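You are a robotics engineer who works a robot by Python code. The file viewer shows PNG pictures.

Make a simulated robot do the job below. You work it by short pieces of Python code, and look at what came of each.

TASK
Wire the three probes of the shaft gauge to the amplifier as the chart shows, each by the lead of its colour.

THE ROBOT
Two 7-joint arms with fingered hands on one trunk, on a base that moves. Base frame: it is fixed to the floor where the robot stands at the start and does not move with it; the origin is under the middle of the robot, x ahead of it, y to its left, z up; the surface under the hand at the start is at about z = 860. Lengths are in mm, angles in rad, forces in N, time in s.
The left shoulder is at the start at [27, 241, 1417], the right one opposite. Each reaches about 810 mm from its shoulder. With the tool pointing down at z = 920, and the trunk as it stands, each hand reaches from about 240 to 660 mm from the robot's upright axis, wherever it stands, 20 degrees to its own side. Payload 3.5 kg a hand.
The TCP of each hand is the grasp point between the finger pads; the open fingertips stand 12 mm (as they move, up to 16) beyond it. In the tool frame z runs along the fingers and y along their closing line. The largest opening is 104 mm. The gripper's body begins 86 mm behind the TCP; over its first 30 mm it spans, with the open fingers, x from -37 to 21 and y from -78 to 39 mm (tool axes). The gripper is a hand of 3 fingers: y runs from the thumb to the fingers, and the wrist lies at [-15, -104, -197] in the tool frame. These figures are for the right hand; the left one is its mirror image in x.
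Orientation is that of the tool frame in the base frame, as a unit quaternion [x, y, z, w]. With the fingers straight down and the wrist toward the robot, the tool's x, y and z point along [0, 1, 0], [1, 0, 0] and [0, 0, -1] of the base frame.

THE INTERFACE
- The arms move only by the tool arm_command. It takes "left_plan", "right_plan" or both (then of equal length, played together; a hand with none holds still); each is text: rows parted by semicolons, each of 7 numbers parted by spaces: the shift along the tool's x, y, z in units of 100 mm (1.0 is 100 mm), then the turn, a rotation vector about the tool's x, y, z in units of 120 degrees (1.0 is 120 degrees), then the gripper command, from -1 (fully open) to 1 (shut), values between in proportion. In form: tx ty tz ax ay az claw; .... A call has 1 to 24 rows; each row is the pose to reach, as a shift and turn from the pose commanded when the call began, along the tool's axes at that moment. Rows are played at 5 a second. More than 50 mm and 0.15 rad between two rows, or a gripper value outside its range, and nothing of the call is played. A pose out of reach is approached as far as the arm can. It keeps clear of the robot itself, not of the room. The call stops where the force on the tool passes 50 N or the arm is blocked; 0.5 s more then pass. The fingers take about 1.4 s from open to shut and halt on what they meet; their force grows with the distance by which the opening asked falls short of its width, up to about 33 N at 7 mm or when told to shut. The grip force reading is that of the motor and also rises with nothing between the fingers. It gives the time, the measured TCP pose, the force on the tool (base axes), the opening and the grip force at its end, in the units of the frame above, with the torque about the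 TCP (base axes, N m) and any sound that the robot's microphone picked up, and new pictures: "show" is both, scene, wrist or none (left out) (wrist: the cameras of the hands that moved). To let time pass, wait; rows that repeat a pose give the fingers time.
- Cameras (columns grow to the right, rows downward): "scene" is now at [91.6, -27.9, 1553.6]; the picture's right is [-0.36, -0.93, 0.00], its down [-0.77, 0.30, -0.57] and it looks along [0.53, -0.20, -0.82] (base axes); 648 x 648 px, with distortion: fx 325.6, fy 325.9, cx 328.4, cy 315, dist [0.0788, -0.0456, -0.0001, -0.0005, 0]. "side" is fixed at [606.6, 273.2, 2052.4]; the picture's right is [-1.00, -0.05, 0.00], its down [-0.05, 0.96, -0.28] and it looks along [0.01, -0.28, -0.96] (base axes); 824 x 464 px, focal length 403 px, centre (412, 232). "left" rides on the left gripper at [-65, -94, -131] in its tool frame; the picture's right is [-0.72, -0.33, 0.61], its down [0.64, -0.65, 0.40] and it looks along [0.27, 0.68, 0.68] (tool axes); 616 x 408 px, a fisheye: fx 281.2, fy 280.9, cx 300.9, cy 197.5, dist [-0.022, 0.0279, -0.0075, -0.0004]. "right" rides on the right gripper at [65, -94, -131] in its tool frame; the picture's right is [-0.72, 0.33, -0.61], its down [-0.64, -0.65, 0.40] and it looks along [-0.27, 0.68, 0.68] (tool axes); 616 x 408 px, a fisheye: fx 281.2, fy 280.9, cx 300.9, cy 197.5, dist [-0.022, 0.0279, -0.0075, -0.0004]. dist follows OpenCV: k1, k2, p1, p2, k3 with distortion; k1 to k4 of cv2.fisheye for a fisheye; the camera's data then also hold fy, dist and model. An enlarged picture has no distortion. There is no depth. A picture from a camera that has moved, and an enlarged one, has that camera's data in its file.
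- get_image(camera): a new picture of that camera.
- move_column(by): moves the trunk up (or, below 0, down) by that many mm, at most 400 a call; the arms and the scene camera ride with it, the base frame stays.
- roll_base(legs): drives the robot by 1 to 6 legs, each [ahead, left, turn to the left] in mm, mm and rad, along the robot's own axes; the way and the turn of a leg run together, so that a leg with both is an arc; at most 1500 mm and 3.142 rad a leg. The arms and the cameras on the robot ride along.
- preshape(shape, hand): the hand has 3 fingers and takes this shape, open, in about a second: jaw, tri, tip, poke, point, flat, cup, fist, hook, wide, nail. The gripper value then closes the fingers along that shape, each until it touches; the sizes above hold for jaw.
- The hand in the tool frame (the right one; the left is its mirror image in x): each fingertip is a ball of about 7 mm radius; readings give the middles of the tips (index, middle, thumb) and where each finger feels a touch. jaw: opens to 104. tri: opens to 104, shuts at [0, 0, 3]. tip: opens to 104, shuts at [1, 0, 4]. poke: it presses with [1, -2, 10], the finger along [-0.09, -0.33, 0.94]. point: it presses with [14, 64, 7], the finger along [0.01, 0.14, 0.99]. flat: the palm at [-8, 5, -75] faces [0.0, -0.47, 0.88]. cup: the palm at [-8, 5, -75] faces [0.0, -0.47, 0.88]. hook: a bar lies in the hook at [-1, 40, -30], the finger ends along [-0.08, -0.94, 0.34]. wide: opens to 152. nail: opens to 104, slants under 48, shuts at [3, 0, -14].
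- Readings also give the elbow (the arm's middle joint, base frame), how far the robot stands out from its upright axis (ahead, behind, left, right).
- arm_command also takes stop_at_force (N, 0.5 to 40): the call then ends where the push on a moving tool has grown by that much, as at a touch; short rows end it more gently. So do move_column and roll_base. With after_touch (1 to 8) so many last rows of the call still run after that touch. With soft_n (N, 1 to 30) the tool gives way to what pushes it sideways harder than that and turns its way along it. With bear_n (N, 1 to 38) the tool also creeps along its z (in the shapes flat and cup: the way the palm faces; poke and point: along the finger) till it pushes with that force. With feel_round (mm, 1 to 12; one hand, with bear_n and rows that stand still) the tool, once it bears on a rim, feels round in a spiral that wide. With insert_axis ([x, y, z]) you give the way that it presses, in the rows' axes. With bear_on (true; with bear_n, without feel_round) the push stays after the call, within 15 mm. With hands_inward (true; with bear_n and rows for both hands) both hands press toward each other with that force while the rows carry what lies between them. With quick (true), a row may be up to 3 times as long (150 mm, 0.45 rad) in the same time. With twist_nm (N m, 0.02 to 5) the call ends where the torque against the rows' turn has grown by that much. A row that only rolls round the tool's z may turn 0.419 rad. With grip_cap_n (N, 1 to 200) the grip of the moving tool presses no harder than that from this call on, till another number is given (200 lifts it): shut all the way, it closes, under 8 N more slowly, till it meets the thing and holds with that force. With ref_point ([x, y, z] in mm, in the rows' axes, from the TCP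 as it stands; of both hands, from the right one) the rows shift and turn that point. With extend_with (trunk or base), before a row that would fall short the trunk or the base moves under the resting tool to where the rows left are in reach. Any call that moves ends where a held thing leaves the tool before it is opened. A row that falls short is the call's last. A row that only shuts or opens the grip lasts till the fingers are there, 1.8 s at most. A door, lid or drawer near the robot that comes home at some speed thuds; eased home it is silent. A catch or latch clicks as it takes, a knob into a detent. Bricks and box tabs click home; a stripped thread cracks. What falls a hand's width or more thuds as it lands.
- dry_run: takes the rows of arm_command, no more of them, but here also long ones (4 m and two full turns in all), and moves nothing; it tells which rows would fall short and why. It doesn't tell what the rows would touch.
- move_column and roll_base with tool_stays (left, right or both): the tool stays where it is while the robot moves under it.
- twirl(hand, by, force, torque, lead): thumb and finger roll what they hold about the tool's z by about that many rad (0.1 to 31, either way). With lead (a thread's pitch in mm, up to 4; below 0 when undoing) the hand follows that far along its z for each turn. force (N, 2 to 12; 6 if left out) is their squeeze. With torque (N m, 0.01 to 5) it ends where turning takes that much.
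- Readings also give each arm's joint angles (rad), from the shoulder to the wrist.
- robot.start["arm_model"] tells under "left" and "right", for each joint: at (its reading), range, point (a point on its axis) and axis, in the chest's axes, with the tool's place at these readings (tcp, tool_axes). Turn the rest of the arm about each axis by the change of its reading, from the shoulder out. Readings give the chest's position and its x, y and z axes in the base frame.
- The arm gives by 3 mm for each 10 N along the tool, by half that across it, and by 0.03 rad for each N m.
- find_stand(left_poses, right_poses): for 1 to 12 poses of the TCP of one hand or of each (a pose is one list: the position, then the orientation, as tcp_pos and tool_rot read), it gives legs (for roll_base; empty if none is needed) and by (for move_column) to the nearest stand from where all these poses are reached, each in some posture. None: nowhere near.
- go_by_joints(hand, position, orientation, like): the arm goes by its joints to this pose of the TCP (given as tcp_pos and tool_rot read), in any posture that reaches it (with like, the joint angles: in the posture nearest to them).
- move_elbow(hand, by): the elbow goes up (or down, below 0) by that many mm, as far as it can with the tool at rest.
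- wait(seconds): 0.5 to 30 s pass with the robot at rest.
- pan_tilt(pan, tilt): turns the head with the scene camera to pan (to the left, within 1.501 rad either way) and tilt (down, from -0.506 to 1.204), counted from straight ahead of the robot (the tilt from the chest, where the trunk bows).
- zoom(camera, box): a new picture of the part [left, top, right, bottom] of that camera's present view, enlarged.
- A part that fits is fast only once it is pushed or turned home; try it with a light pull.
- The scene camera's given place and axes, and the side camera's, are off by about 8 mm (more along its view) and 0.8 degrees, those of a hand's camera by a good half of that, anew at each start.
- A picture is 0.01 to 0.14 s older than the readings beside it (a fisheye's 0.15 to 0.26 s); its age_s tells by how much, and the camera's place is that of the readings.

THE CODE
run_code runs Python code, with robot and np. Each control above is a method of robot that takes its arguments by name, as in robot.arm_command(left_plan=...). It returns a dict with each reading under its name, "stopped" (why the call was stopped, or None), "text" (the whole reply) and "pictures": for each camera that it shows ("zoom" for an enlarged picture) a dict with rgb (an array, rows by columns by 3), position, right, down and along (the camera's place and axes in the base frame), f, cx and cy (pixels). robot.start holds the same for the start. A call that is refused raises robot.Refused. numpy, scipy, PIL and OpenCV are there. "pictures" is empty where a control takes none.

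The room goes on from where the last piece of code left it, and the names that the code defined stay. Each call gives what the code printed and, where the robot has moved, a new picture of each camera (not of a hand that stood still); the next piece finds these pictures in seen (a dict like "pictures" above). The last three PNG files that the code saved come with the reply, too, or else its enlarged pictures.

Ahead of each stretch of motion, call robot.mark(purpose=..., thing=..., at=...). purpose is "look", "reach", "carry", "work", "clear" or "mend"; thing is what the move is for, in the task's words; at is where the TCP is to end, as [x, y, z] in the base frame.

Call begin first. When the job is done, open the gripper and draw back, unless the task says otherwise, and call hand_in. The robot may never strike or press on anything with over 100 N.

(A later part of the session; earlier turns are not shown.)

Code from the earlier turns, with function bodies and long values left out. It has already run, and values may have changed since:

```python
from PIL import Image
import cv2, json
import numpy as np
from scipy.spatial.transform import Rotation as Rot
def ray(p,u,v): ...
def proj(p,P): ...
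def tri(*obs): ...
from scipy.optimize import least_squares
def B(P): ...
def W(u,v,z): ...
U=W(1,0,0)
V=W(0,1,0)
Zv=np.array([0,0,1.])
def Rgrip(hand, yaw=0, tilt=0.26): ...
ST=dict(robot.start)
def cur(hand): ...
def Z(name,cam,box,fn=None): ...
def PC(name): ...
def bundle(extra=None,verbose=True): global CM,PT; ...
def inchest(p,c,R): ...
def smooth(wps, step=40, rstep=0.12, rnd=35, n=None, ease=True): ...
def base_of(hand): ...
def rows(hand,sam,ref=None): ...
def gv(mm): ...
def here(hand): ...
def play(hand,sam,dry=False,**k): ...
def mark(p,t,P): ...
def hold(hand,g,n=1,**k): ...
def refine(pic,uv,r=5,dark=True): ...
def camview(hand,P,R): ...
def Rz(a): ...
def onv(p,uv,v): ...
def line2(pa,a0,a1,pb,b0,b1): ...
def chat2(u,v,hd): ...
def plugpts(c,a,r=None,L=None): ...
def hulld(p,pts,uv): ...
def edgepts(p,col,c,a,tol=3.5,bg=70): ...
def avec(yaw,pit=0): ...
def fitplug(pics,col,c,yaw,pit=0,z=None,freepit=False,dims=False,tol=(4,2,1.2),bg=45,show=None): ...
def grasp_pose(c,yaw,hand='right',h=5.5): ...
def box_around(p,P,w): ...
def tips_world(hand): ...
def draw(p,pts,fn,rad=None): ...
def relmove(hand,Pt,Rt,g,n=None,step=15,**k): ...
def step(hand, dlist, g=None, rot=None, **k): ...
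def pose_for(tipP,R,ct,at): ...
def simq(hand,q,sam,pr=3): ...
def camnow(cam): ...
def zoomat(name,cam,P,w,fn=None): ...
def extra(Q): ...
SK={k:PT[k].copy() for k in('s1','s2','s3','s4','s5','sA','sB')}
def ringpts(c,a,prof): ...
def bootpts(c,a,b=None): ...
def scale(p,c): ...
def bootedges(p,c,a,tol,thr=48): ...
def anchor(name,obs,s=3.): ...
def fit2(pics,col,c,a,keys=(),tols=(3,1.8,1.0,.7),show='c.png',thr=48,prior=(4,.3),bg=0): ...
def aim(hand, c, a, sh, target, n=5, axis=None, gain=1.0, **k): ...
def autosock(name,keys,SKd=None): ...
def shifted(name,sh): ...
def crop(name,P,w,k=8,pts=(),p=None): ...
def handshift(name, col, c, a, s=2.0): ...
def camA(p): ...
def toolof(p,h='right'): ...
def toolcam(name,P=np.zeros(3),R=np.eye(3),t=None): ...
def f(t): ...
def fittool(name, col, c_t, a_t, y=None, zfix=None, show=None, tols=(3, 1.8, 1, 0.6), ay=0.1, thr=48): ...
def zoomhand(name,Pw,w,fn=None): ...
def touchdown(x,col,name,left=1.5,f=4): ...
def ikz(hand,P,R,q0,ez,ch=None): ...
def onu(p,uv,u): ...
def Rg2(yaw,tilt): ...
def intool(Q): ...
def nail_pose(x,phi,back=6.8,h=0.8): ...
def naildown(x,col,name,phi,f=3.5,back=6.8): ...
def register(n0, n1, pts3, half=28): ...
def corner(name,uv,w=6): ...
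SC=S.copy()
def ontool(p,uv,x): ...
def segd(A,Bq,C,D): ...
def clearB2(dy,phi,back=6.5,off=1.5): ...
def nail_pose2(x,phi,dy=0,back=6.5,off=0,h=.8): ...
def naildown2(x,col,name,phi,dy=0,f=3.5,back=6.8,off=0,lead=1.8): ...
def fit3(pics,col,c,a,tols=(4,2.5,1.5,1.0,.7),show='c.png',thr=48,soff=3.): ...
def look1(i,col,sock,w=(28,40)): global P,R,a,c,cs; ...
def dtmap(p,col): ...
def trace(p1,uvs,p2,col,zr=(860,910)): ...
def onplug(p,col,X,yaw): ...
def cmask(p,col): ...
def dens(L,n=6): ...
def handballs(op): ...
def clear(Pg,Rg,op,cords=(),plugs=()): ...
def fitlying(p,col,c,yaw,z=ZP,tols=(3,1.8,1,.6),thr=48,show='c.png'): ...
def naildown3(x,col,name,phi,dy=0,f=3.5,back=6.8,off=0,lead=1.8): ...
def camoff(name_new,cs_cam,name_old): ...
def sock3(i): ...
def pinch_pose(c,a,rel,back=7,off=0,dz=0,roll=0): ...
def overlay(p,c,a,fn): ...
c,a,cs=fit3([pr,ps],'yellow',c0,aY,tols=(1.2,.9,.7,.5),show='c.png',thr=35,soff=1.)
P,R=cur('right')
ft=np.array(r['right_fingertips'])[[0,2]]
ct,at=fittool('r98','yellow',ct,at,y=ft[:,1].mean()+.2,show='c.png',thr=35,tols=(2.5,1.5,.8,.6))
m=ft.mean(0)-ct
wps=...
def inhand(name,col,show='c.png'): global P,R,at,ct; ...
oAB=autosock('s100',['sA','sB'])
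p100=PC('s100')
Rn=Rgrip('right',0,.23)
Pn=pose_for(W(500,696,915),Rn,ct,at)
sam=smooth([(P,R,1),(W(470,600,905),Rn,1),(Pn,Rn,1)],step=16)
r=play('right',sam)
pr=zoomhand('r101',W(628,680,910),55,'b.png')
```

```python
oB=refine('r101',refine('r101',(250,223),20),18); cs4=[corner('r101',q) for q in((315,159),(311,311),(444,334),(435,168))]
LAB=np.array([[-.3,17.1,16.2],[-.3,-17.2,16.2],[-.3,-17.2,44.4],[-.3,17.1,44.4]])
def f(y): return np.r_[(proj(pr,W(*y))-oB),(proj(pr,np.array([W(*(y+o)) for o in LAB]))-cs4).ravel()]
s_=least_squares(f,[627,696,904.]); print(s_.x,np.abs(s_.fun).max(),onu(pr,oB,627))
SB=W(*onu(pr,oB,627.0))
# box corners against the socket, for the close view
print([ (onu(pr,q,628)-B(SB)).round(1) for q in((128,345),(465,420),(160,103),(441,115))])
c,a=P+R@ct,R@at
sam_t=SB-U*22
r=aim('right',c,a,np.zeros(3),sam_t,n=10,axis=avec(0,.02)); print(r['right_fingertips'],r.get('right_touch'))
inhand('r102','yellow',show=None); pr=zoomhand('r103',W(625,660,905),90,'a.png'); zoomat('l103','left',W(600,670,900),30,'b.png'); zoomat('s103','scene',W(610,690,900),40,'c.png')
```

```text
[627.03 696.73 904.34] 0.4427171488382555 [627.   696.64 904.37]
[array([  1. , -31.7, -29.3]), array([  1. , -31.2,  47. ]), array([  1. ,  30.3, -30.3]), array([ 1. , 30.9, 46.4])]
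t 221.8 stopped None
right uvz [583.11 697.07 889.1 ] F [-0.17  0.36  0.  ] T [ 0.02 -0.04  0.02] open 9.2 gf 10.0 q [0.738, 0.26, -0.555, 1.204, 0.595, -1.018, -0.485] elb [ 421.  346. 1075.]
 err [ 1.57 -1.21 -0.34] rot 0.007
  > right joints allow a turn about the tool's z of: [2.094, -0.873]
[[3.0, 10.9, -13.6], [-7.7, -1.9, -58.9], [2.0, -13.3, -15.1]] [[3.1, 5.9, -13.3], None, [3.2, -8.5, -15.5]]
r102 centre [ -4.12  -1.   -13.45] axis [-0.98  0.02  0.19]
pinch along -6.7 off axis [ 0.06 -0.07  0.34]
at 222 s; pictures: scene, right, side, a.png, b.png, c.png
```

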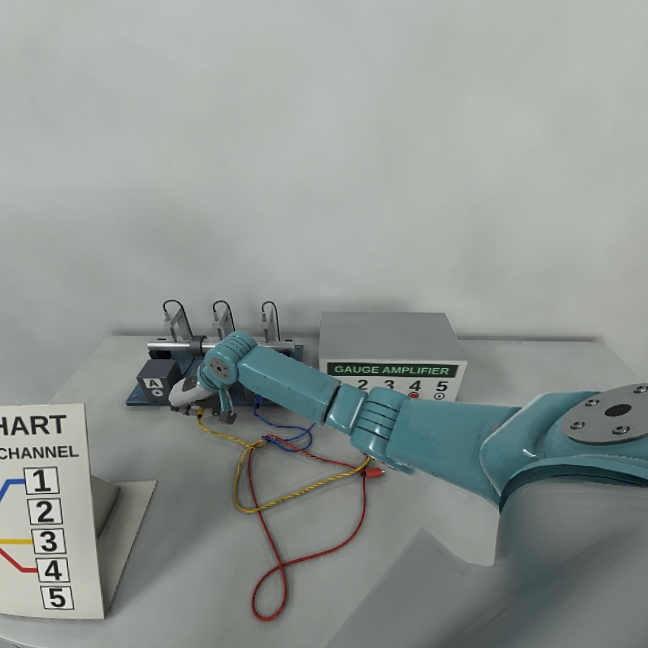

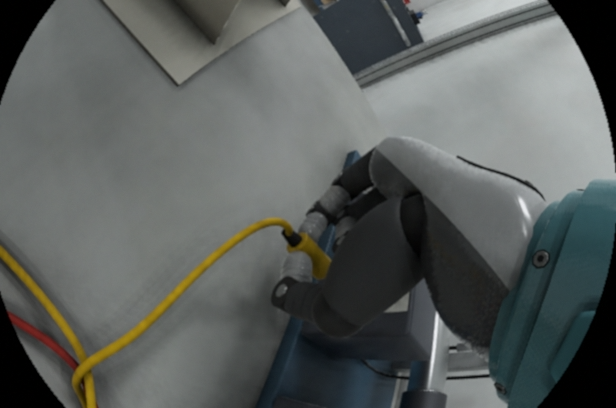

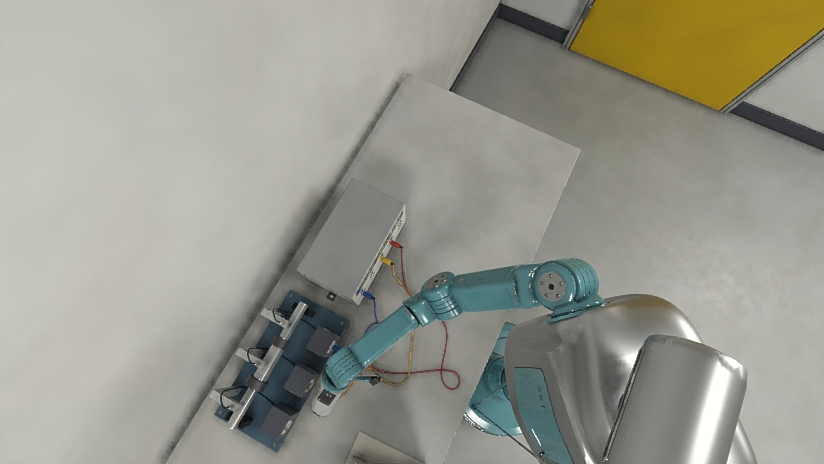

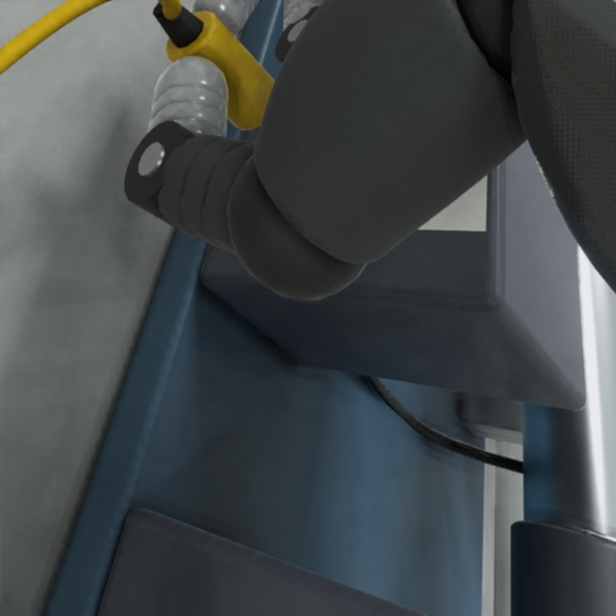

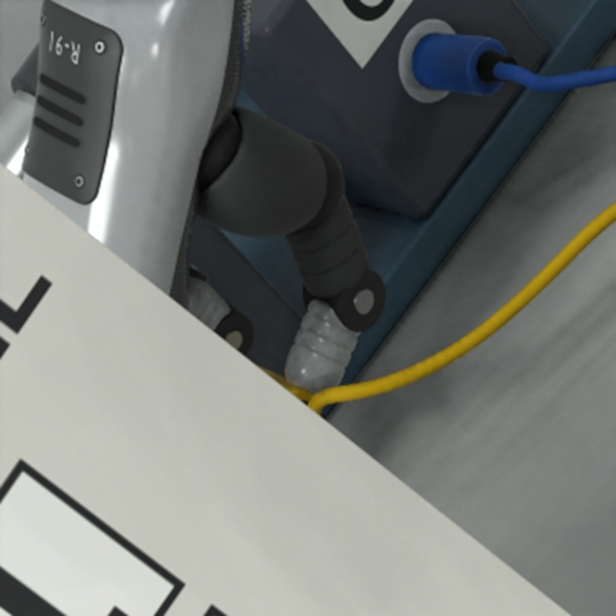

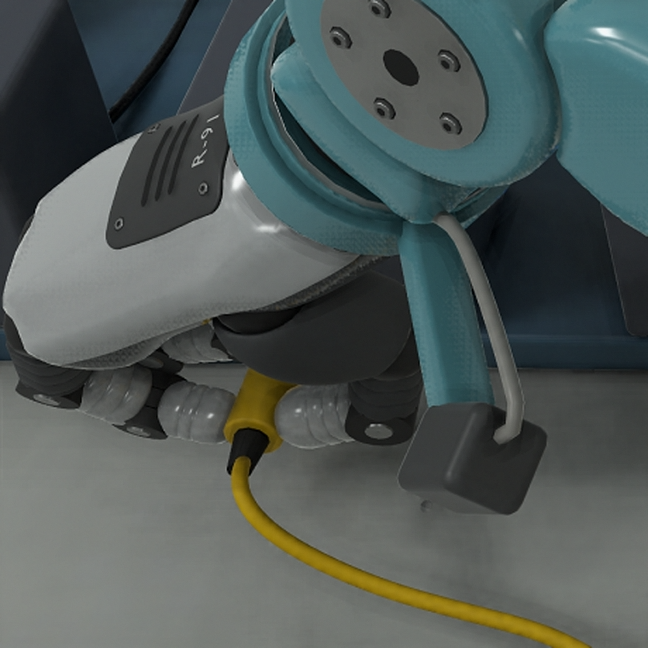

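```python
dAB=W(*(onu(p100,oAB['sB'],627)-onu(p100,oAB['sA'],627)))
def lookB(i):
    global P,R,c,a,cs
    P,R=cur('right'); Z('r%d'%i,'right',[245,195,365,315]); zoomat('s%d'%i,'scene',W(610,690,900),36); zoomat('s%db'%i,'scene',SK['sA'],20); zoomat('l%d'%i,'left',W(600,650,900),30,'b.png')
    c,a,cs=fit3([toolcam('r%d'%i,P,R),PC('s%d'%i)],'yellow',P+R@ct,R@at,tols=(3.5,2.2,1.5,1,.7),thr=35); print('in tool',R.T@(c-P),R.T@a,ST['right_fingertips'])
    ph=camoff('s%db'%i,cs[1],'s%d'%i); oh=refine('s%db'%i,refine('s%db'%i,proj(PC('s%db'%i),W(627,804.7,905)),26),22)
    obs=[(dict(ph,position=ph['position']+dAB),*oh)]
    Xc=SB+W(*LAB[2]); prr=zoomhand('r%db'%i,Xc,40,'a.png'); g_=proj(prr,Xc); k=corner('r%db'%i,corner('r%db'%i,g_,22),8); print(g_,k)
    obs.append((dict(prr,position=prr['position']-W(*LAB[2])),*k)); tip=c+a*23.3
    for nm,o in zip(('head','right'),obs): print(nm,'on u=627',onu(o[0],o[1:],627),'tip-socket',B(tip)-onu(o[0],o[1:],627))
    S,e=tri(*obs); print(B(S),e,'tip-socket',B(tip-S)); return S,obs
S,obs=lookB(104)
```

```text
yellow centre [584.1  696.12 903.05] yaw -0.021 pitch 0.046 tip [607.37 695.63 904.12] offsets [-1.07  1.67]
in tool [ -4.19  -0.94 -13.34] [-0.98  0.01  0.18] [[3.0, 10.9, -13.6], [-7.7, -1.9, -58.9], [2.0, -13.3, -15.1]]
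[276.61 283.09] [285.68 282.28]
head on u=627 [627.   696.84 903.01] tip-socket [-19.63  -1.21   1.12]
right on u=627 [627.   696.74 905.21] tip-socket [-19.63  -1.12  -1.09]
[624.21 695.04 906.22] [0.3, 0.3] tip-socket [-16.84   0.59  -2.1 ]
at 222 s; pictures: b.png, c.png, a.png
```

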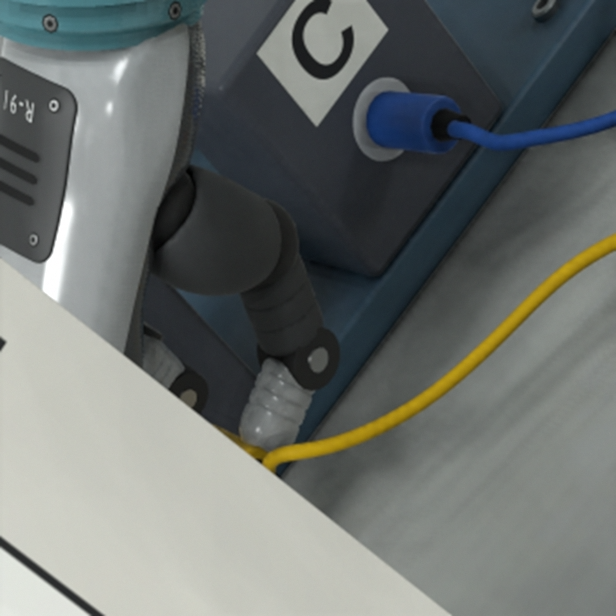

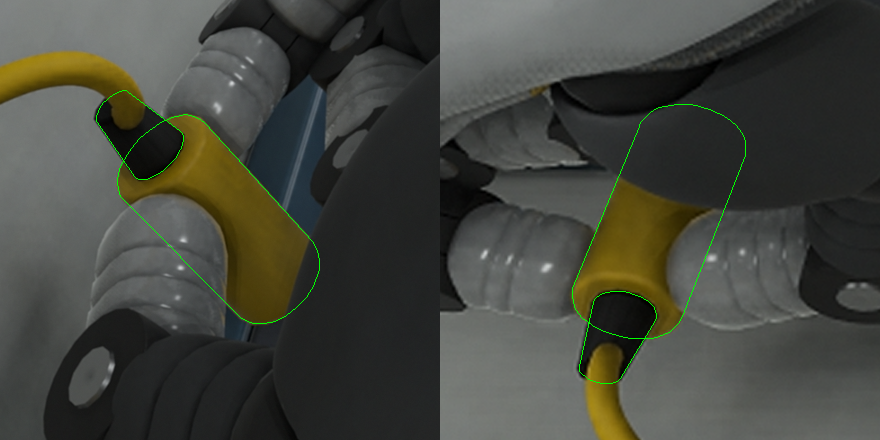

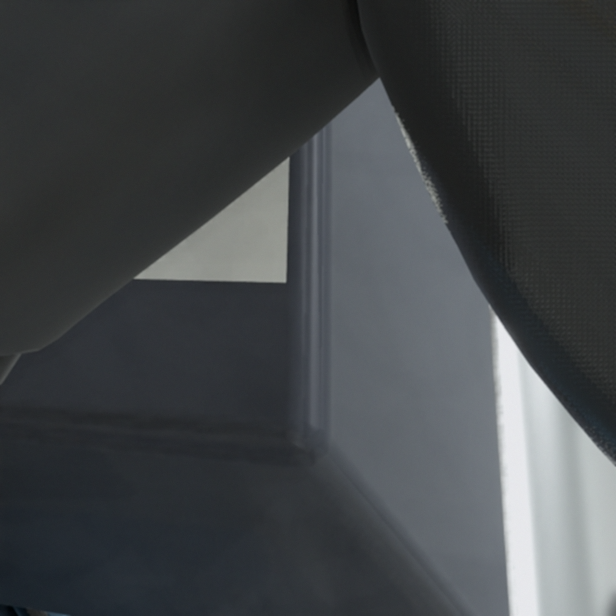

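```python
d=V*.6+Zv*.7
r=step('right',[U*k+d*min(1,k/10) for k in(3,8,12,14.5)],stop_at_force=4,grip_cap_n=25)
S,obs=lookB(105)
im=crop('l105',P+R@np.array([5,-20,-33.]),90,k=4); Image.fromarray(im).save('a.png')
print(proj(PC('l105'),[P+R@np.array(x_) for x_ in([-.74,-3.54,-41.92],[11.5,-32.2,-25.3])]),proj(PC('l105'),SC+W(-.3,17.1,16.2)))
```

```text
t 223.2 stopped None
right uvz [596.73 697.93 890.3 ] F [-0.52 -1.24 -0.9 ] T [-0.   -0.01  0.02] open 8.6 gf 11.4 q [0.77, 0.258, -0.548, 1.143, 0.627, -1.0, -0.527] elb [ 425.  351. 1080.]
 err [-0.88  0.25  0.5 ] rot 0.0
  > right joints allow a turn about the tool's z of: [1.92, -0.698]
yellow centre [597.29 696.72 903.93] yaw -0.067 pitch 0.037 tip [620.52 695.16 904.81] offsets [-1.73  1.38]
in tool [ -3.71  -1.21 -13.13] [-0.98 -0.03  0.19] [[2.6, 10.7, -13.0], [-7.7, -1.9, -58.9], [3.3, -12.3, -14.7]]
[274.78 294.85] [288.25 289.84]
head on u=627 [627.   697.29 903.42] tip-socket [-6.48 -2.12  1.39]
right on u=627 [627.   697.09 905.5 ] tip-socket [-6.48 -1.93 -0.7 ]
[624.12 695.31 906.72] [0.2, 0.2] tip-socket [-3.6  -0.14 -1.92]
[[166.79 388.63]
 [287.31 357.35]] [319.28 130.4 ]
at 223 s; pictures: scene, right, side, b.png, c.png, a.png
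```

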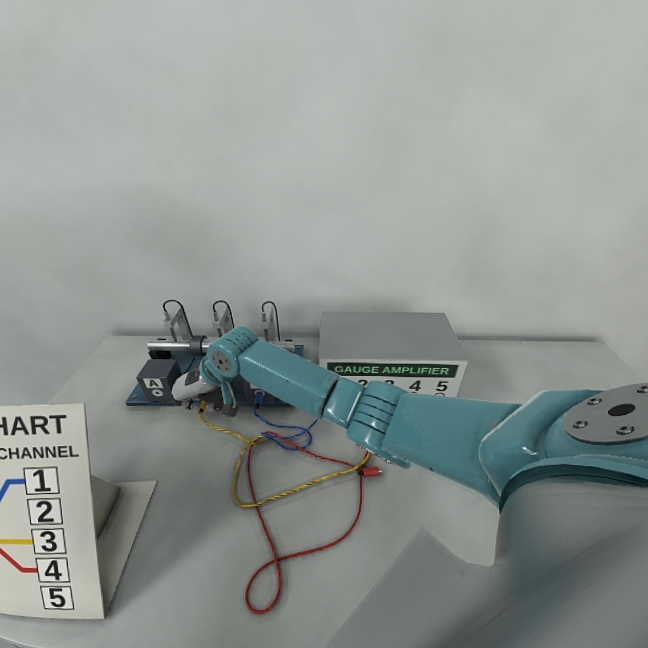

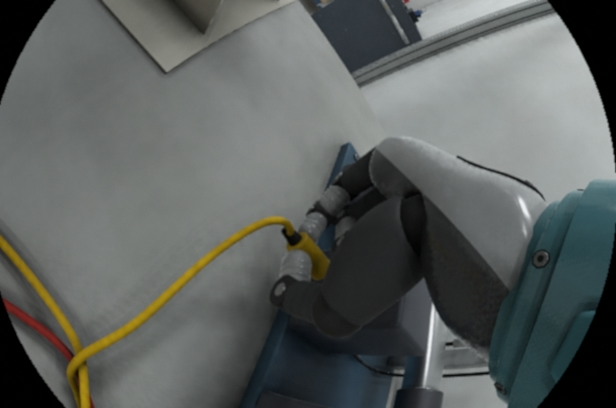

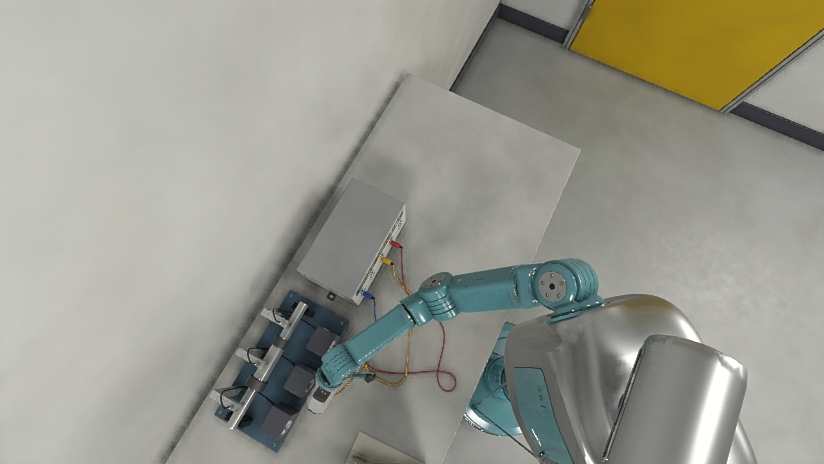

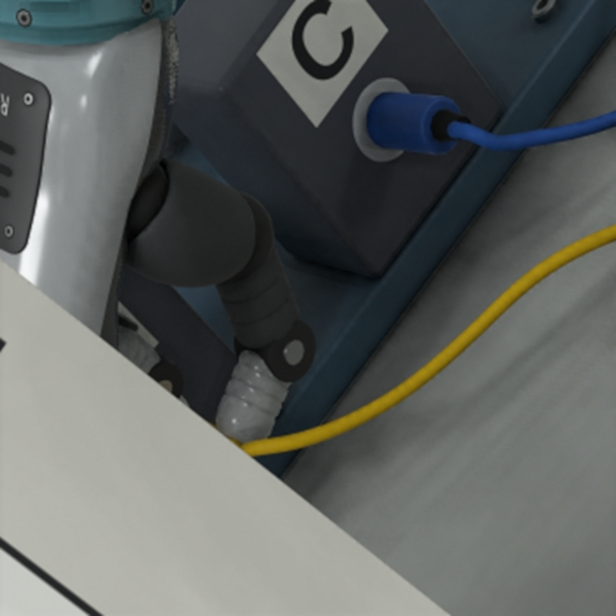

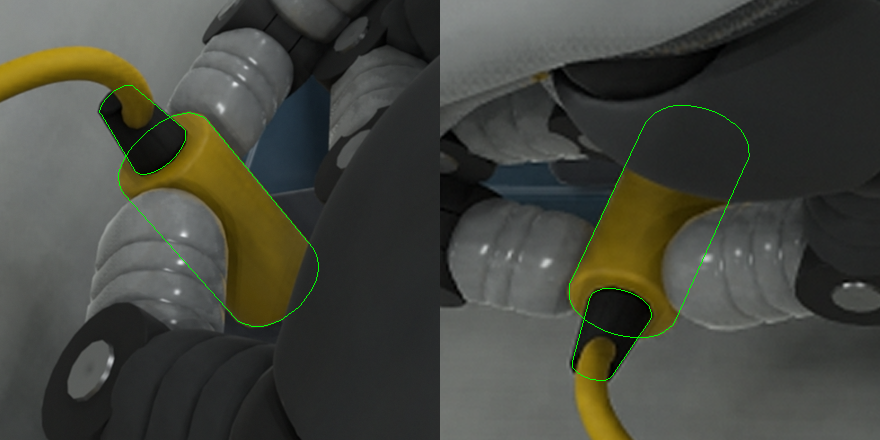

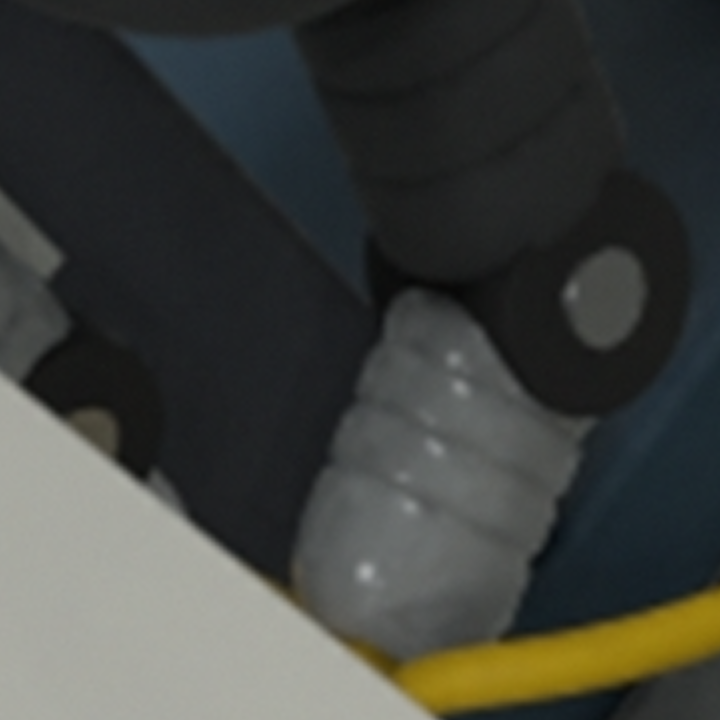

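```python
pl=PC('l105'); c0_=proj(pl,P+R@np.array([5,-20,-33.])); cv_=lambda q:c0_+(np.array(q)-360)/4
p105=toolcam('r105',P,R); Image.fromarray(np.asarray(p105['rgb']).astype(np.uint8)).save('a.png')
im=np.asarray(p105['rgb']).astype(np.uint8); 
def pinc(im,uv,r=34):
    g=cv2.cvtColor(im,cv2.COLOR_RGB2GRAY).astype(float); u_,v_=uv; w=g[v_-r:v_+r,u_-r:u_+r]; m=(w>(np.percentile(w,15)+np.percentile(w,90))/2).astype(np.uint8)
    n,lab,st,ce=cv2.connectedComponentsWithStats(m); k=lab[r,r]; return ce[k]+[u_-r,v_-r]
gt=proj(p105,P+R@np.array([12,-32.2,-25.3])); gm=proj(p105,P+R@np.array([-.74,-3.54,-41.92])); print(gt,gm)
ut=pinc(im,(int(gt[0]),int(gt[1])),45); print(ut)
for xf in(11.3,12.):
    Xt=P+R@ontool(p105,ut,xf); Xm=P+R@np.array([-.74,-3.54,-41.92])
    for nm,X_,q in(('thumb',Xt,(606,297)),('middle',Xm,(92,437))):
        o_,d_=ray(pl,*cv_(q)); sh=X_-(o_+d_*((X_-o_)@d_)); pl_=dict(pl,position=pl['position']+sh-W(*LAB[1]))
        ol=(pl_,*cv_((63,260))); S,e=tri(ol,*obs); print(xf,nm,B(sh),B(S),e,'tip-socket',B(c+a*23.3-S))
```

```text
[197.68 424.2 ] [476.36 228.05]
[206.81 428.2 ]
11.3 thumb [0.96 1.97 0.82] [627.63 697.73 905.15] [1.8, 1.8, 0.3] tip-socket [-7.11 -2.57 -0.35]
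11.3 middle [-0.27  0.09 -0.56] [625.99 696.64 905.49] [0.4, 0.7, 0.4] tip-socket [-5.47 -1.48 -0.68]
12.0 thumb [1.02 0.98 1.39] [626.72 697.06 905.96] [2.0, 1.6, 0.4] tip-socket [-6.2  -1.9  -1.16]
12.0 middle [-0.27  0.09 -0.56] [625.99 696.64 905.49] [0.4, 0.7, 0.4] tip-socket [-5.47 -1.48 -0.68]
at 223 s; pictures: a.png
```

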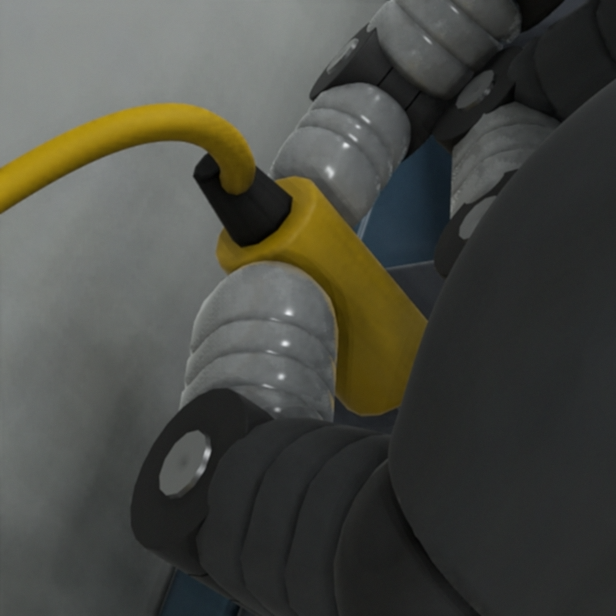

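```python
mark('work','second yellow plug into probe B',P+U*15)
ks=(1,2.5,4,5.5,7,8.5,10,11.5,13); Xp=P+R@np.array([3,-1,-14.]); sam=[]
for k in ks:
    f_=min(1,k/2.5); Rn=Rot.from_rotvec(Zv*.045*f_).as_matrix()@R
    sam.append((Xp+U*k+(V*.15+Zv*.6)*f_-Rn@np.array([3,-1,-14.]),Rn,1))
r=play('right',sam,stop_at_force=3.5); print(r['right_fingertips'],r.get('right_touch'))
S,obs=lookB(106)
```

```text
t 225.2 stopped stopped in row 7 (right hand): the force on the tool changed by as much as was asked; the commanded pose now lies on the row's line, as far along as the tool got
right uvz [603.59 698.38 890.6 ] F [-1.63 -0.76 -0.4 ] T [ 0.02 -0.05 -0.01] open 8.6 gf 19.1 q [0.794, 0.262, -0.546, 1.096, 0.682, -0.99, -0.606] elb [ 428.  355. 1089.]
 err [-6.1   0.02 -0.3 ] rot 0.008
  > right joints allow a turn about the tool's z of: [2.094, -0.524]
  > stopped in row 7 (right hand): the force on the tool changed by as much as was asked; the commanded pose now lies on the row's line, as far along as the tool got
[[2.9, 11.0, -13.1], [-7.7, -1.9, -58.9], [2.4, -13.3, -16.1]] [[2.8, 6.8, -13.3], None, [2.9, -9.0, -15.0]]
yellow centre [603.61 696.88 904.9 ] yaw -0.042 pitch 0.057 tip [626.86 695.9  906.21] offsets [-1.8   2.24]
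in tool [ -3.32  -1.55 -13.9 ] [-0.98 -0.04  0.18] [[2.9, 11.0, -13.1], [-7.7, -1.9, -58.9], [2.4, -13.3, -16.1]]
[292.59 306.62] [280.3 280.5]
head on u=627 [627.   697.88 902.15] tip-socket [-0.14 -1.99  4.06]
right on u=627 [627.   698.97 903.11] tip-socket [-0.14 -3.07  3.1 ]
[625.24 697.21 904.  ] [0.6, 0.6] tip-socket [ 1.62 -1.31  2.21]
at 225 s; pictures: scene, right, side, b.png, c.png, a.png
```

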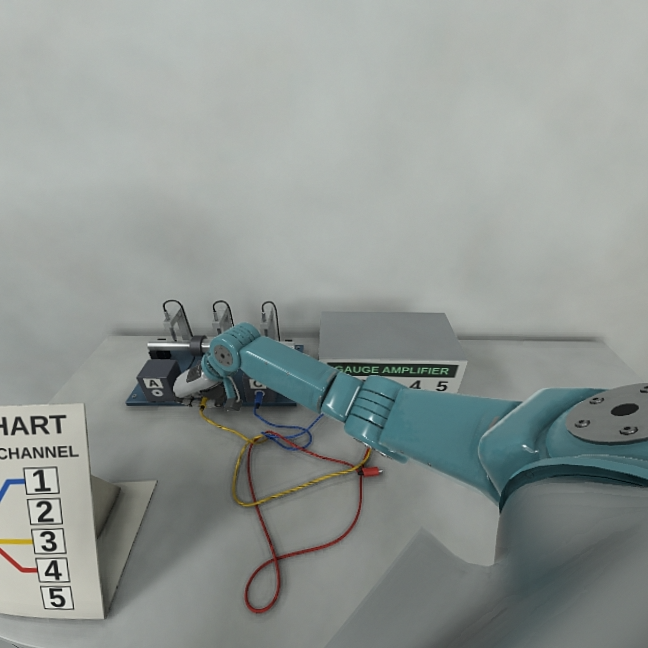

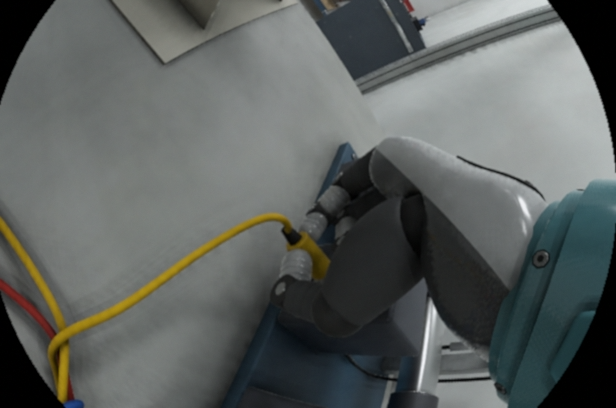

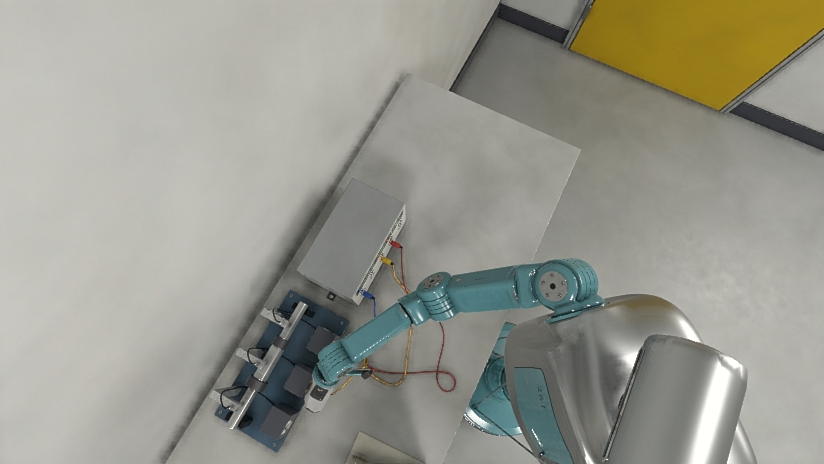

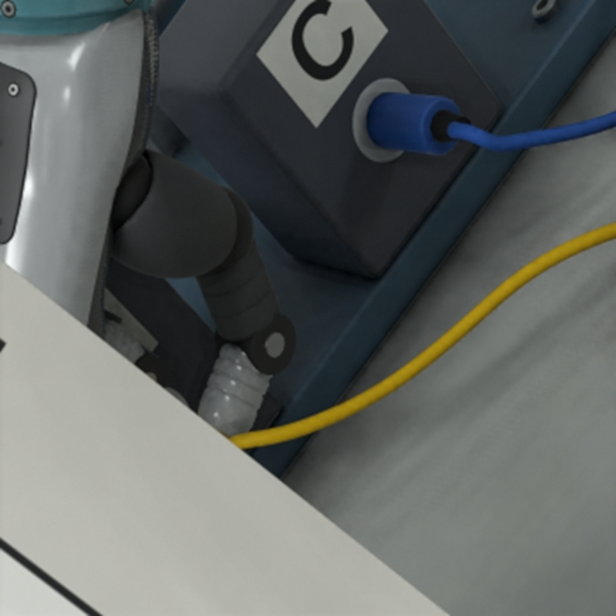

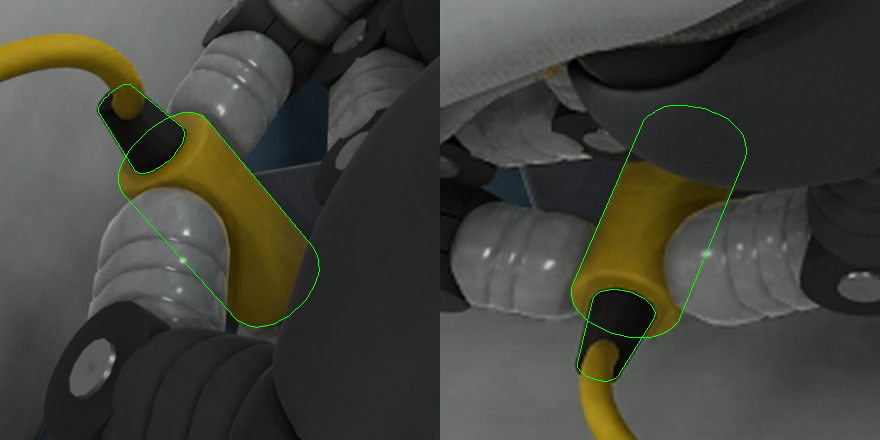

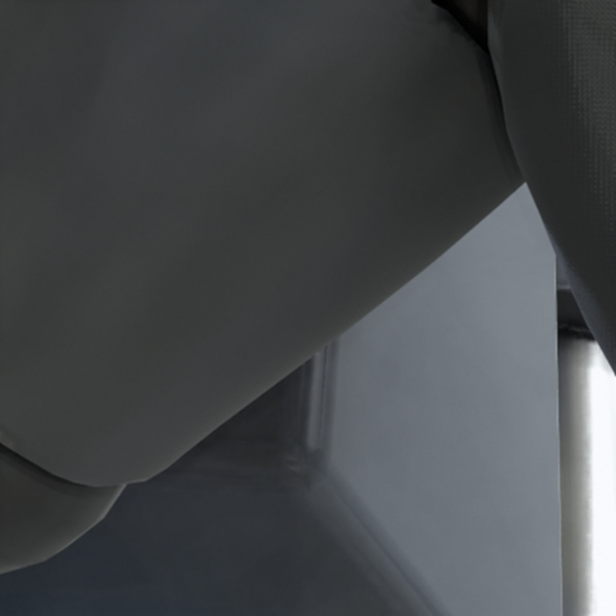

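```python
r=step('right',[U*k-V*k*.06 for k in np.arange(1.5,22.6,1.5)],stop_at_force=20); print(r['right_fingertips'],r.get('right_touch'))
S,obs=lookB(107)
```

```text
t 228.2 stopped stopped in row 13 (right hand): the force on the tool changed by as much as was asked; the commanded pose now lies on the row's line, as far along as the tool got
right uvz [608.24 700.   891.2 ] F [-5.7  -0.79  0.  ] T [ 0.02 -0.08  0.01] open 8.5 gf 24.8 q [0.815, 0.257, -0.545, 1.051, 0.707, -0.981, -0.641] elb [ 434.  358. 1090.]
 err [-17.85   2.97   0.6 ] rot 0.009
  > right joints allow a turn about the tool's z of: [1.92, -0.524]
  > stopped in row 13 (right hand): the force on the tool changed by as much as was asked; the commanded pose now lies on the row's line, as far along as the tool got
[[2.9, 11.0, -13.1], [-9.4, -2.4, -58.6], [4.7, -12.0, -16.3]] [[3.1, 6.1, -11.1], None, [4.9, -8.3, -14.3]]
yellow centre [605.94 698.38 905.57] yaw -0.094 pitch 0.093 tip [629.04 696.22 907.72] offsets [-2.37  1.24]
in tool [ -1.    -1.65 -14.51] [-0.99 -0.1   0.13] [[2.9, 11.0, -13.1], [-9.4, -2.4, -58.6], [4.7, -12.0, -16.3]]
[274.62 329.47] [263.5  340.32]
head on u=627 [627.   698.35 903.38] tip-socket [ 2.04 -2.14  4.35]
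right on u=627 [627.   695.74 903.59] tip-socket [2.04 0.48 4.13]
[627.28 697.21 903.4 ] [1.1, 1.1] tip-socket [ 1.75 -0.99  4.32]
at 228 s; pictures: scene, right, side, b.png, c.png, a.png
```

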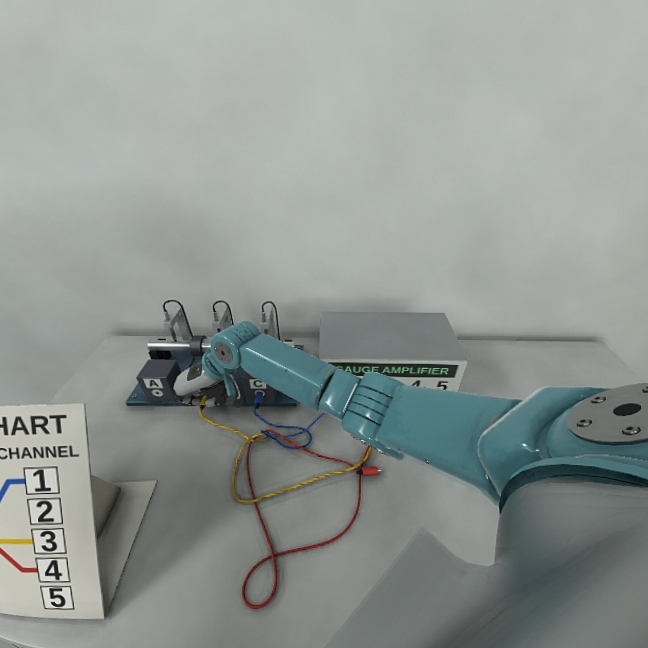

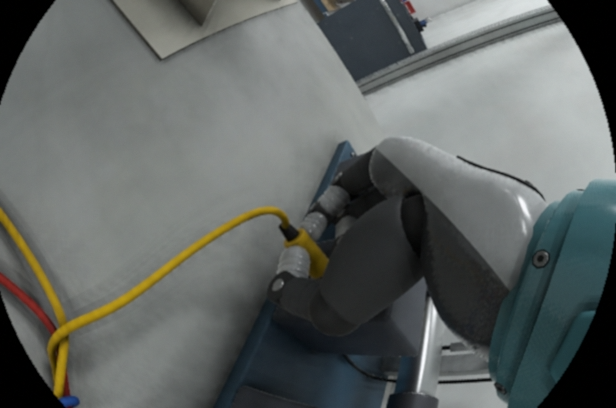

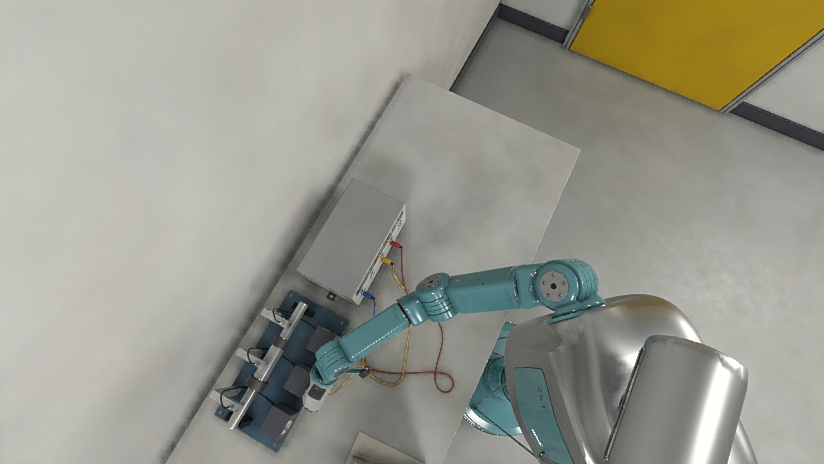

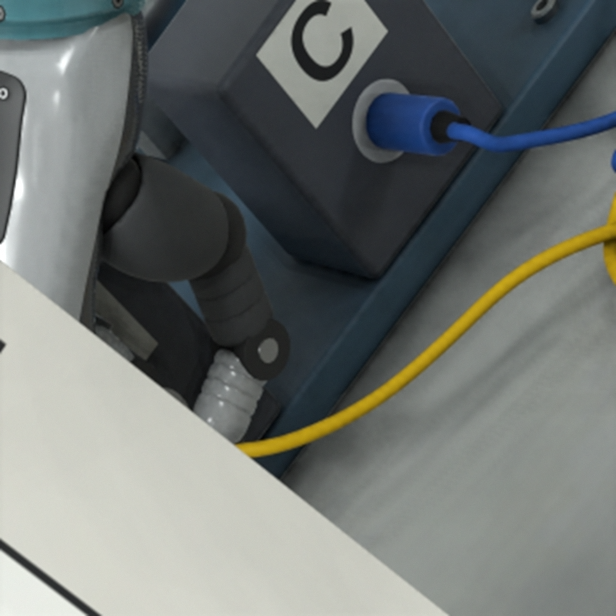

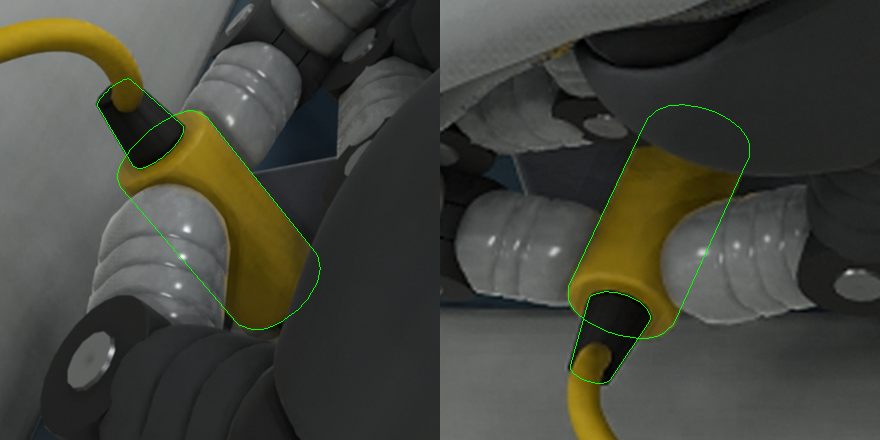

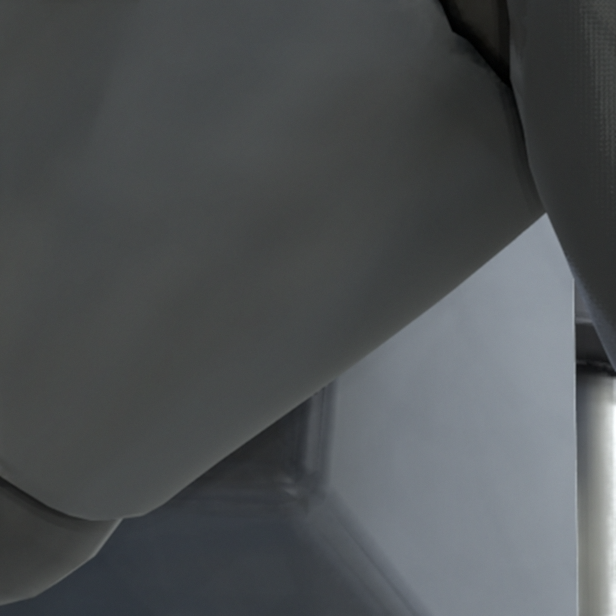

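```python
d=-V*2.6+Zv*2.2
r=step('right',[d*.5-U*.5,d-U*.5]+[d+U*k-V*k*.15 for k in np.arange(1.5,21.1,1.5)],stop_at_force=21); print(r['right_fingertips'],r.get('right_touch'))
S,obs=lookB(108)
e=B(c+a*23.3)-onu(obs[0][0],obs[0][1:],627); print('depth by the head camera',2.4+((-(e[1]-.57*e[0])-1.91)/.57),2.4+(e[2]+1.18*e[0]-3.89)/1.18)
```

```text
t 231.9 stopped stopped in row 16 (right hand): the force on the tool changed by as much as was asked; the commanded pose now lies on the row's line, as far along as the tool got
right uvz [615.13 696.82 892.2 ] F [-5.21  0.76  1.4 ] T [-0.06 -0.04  0.09] open 8.1 gf 25.0 q [0.824, 0.262, -0.539, 1.038, 0.721, -0.983, -0.661] elb [ 433.  356. 1095.]
 err [-14.1    2.57  -1.2 ] rot 0.003
  > right joints allow a turn about the tool's z of: [1.92, -0.524]
  > heard: snap
  > stopped in row 16 (right hand): the force on the tool changed by as much as was asked; the commanded pose now lies on the row's line, as far along as the tool got
[[3.2, 11.0, -12.3], [-9.4, -2.4, -58.6], [6.4, -11.3, -16.0]] [[2.4, 6.6, -11.0], [-18.5, 23.6, -29.6], [4.7, -7.1, -14.1]]
yellow centre [611.11 696.01 906.02] yaw -0.01 pitch 0.021 tip [634.4  695.78 906.52] offsets [-1.29  1.25]
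in tool [  0.78  -0.79 -14.38] [-0.98 -0.02  0.21] [[3.2, 11.0, -12.3], [-9.4, -2.4, -58.6], [6.4, -11.3, -16.0]]
[284.07 302.36] [274.54 308.78]
head on u=627 [627.   697.22 903.34] tip-socket [ 7.4  -1.45  3.18]
right on u=627 [627.   696.13 903.69] tip-socket [ 7.4  -0.36  2.83]
[626.96 696.64 903.62] [0.4, 0.4] tip-socket [ 7.44 -0.86  2.9 ]
depth by the head camera 8.990201771513233 9.201294689493803
at 232 s; pictures: scene, right, side, b.png, c.png, a.png
```

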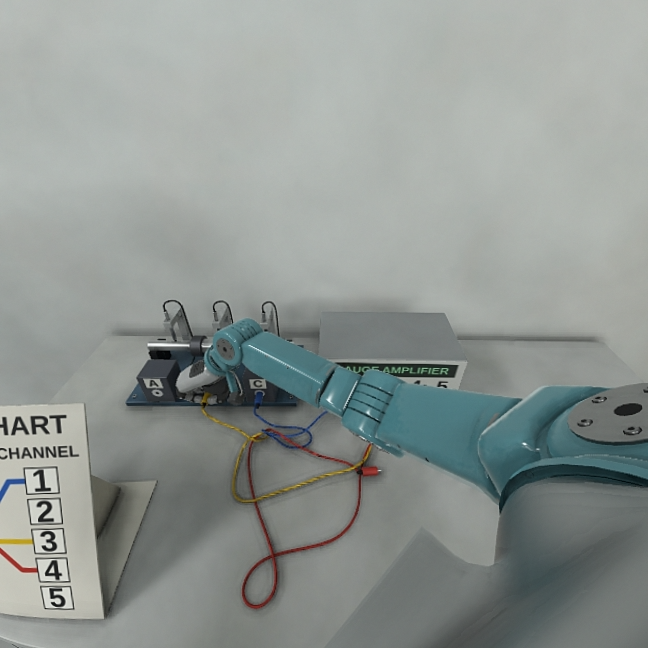

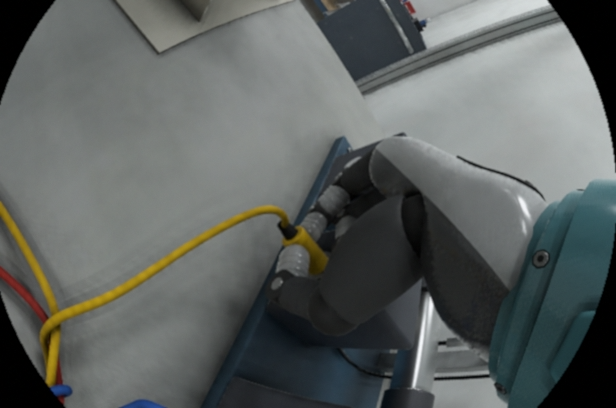

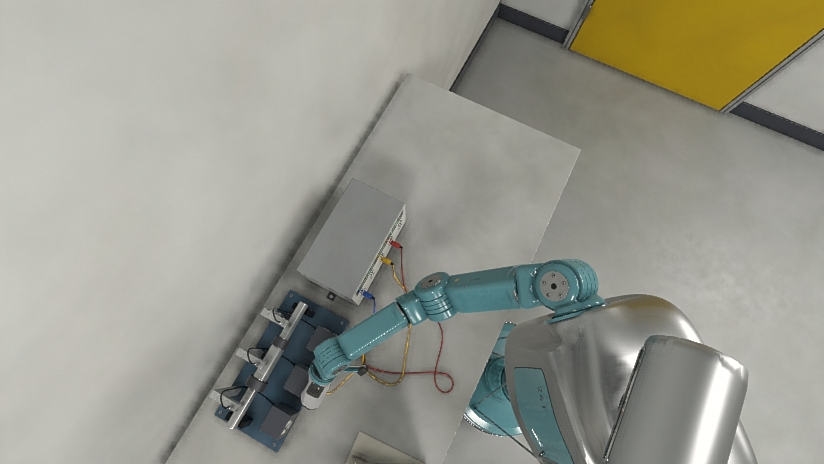

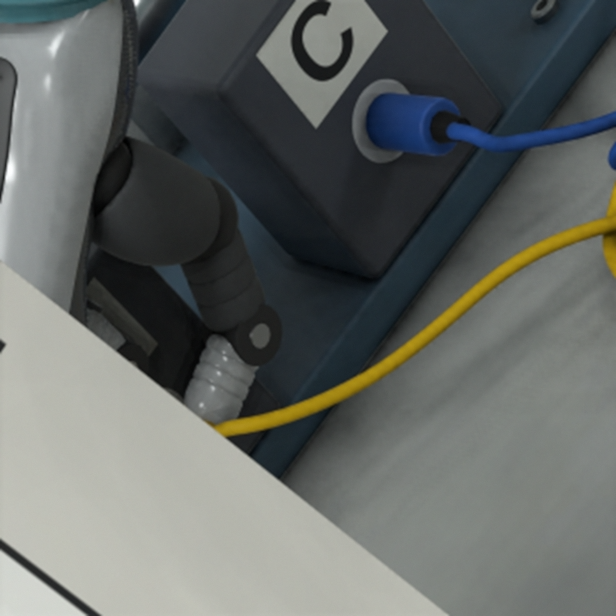

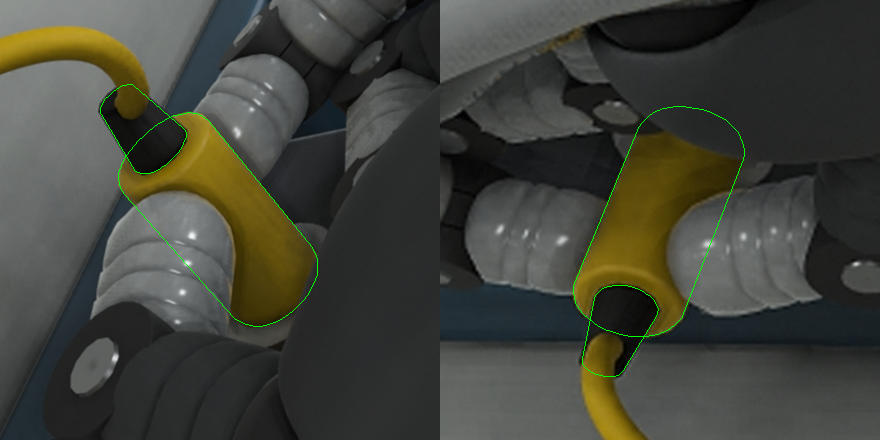

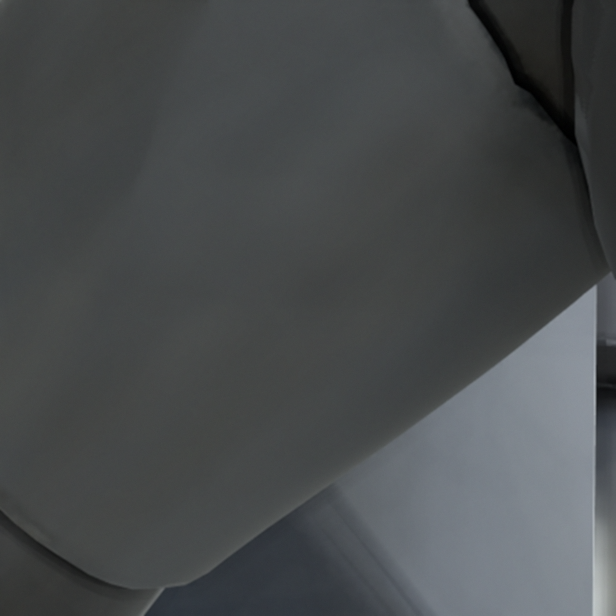

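```python
r=step('right',[-U*k for k in(2,4,5.3,5.3,5.3)]); print(r['right_fingertips'],r.get('right_touch'))
S,obs=lookB(109)
e=B(c+a*23.3)-onu(obs[0][0],obs[0][1:],627); print('depth by the head camera',2.4+((-(e[1]-.57*e[0])-1.91)/.57),2.4+(e[2]+1.18*e[0]-3.89)/1.18)
zoomat('l110','left',W(510,470,867),62,'a.png'); zoomat('s110','scene',W(470,480,867),110,'b.png'); zoomat('s111','scene',W(485,360,867),28,'c.png')
```

```text
t 232.9 stopped None
right uvz [614.32 696.67 892.6 ] F [ 1.46  2.78 -1.6 ] T [-0.01  0.05  0.04] open 7.5 gf 25.6 q [0.815, 0.267, -0.538, 1.059, 0.714, -0.99, -0.646] elb [ 434.  354. 1091.]
 err [ 4.49 -0.16  0.4 ] rot 0.006
  > right joints allow a turn about the tool's z of: [1.92, -0.524]
[[3.2, 11.0, -12.3], [-9.4, -2.4, -58.6], [5.2, -12.0, -16.1]] [[1.8, 6.6, -10.5], None, [4.0, -7.1, -13.8]]
yellow centre [611.56 696.33 906.16] yaw 0.023 pitch 0.014 tip [634.85 696.86 906.5 ] offsets [-2.31  0.92]
in tool [ -0.35  -0.37 -13.84] [-0.98  0.02  0.21] [[3.2, 11.0, -12.3], [-9.4, -2.4, -58.6], [5.2, -12.0, -16.1]]
[283.12 307.17] [285.18 317.7 ]
head on u=627 [627.   697.67 904.16] tip-socket [ 7.85 -0.81  2.34]
right on u=627 [627.   695.74 904.66] tip-socket [7.85 1.12 1.84]
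[627.06 696.73 904.48] [0.8, 0.8] tip-socket [7.79 0.12 2.02]
depth by the head camera 8.3284995005311 8.936961785034827
at 233 s; pictures: scene, side, a.png, b.png, c.png
```

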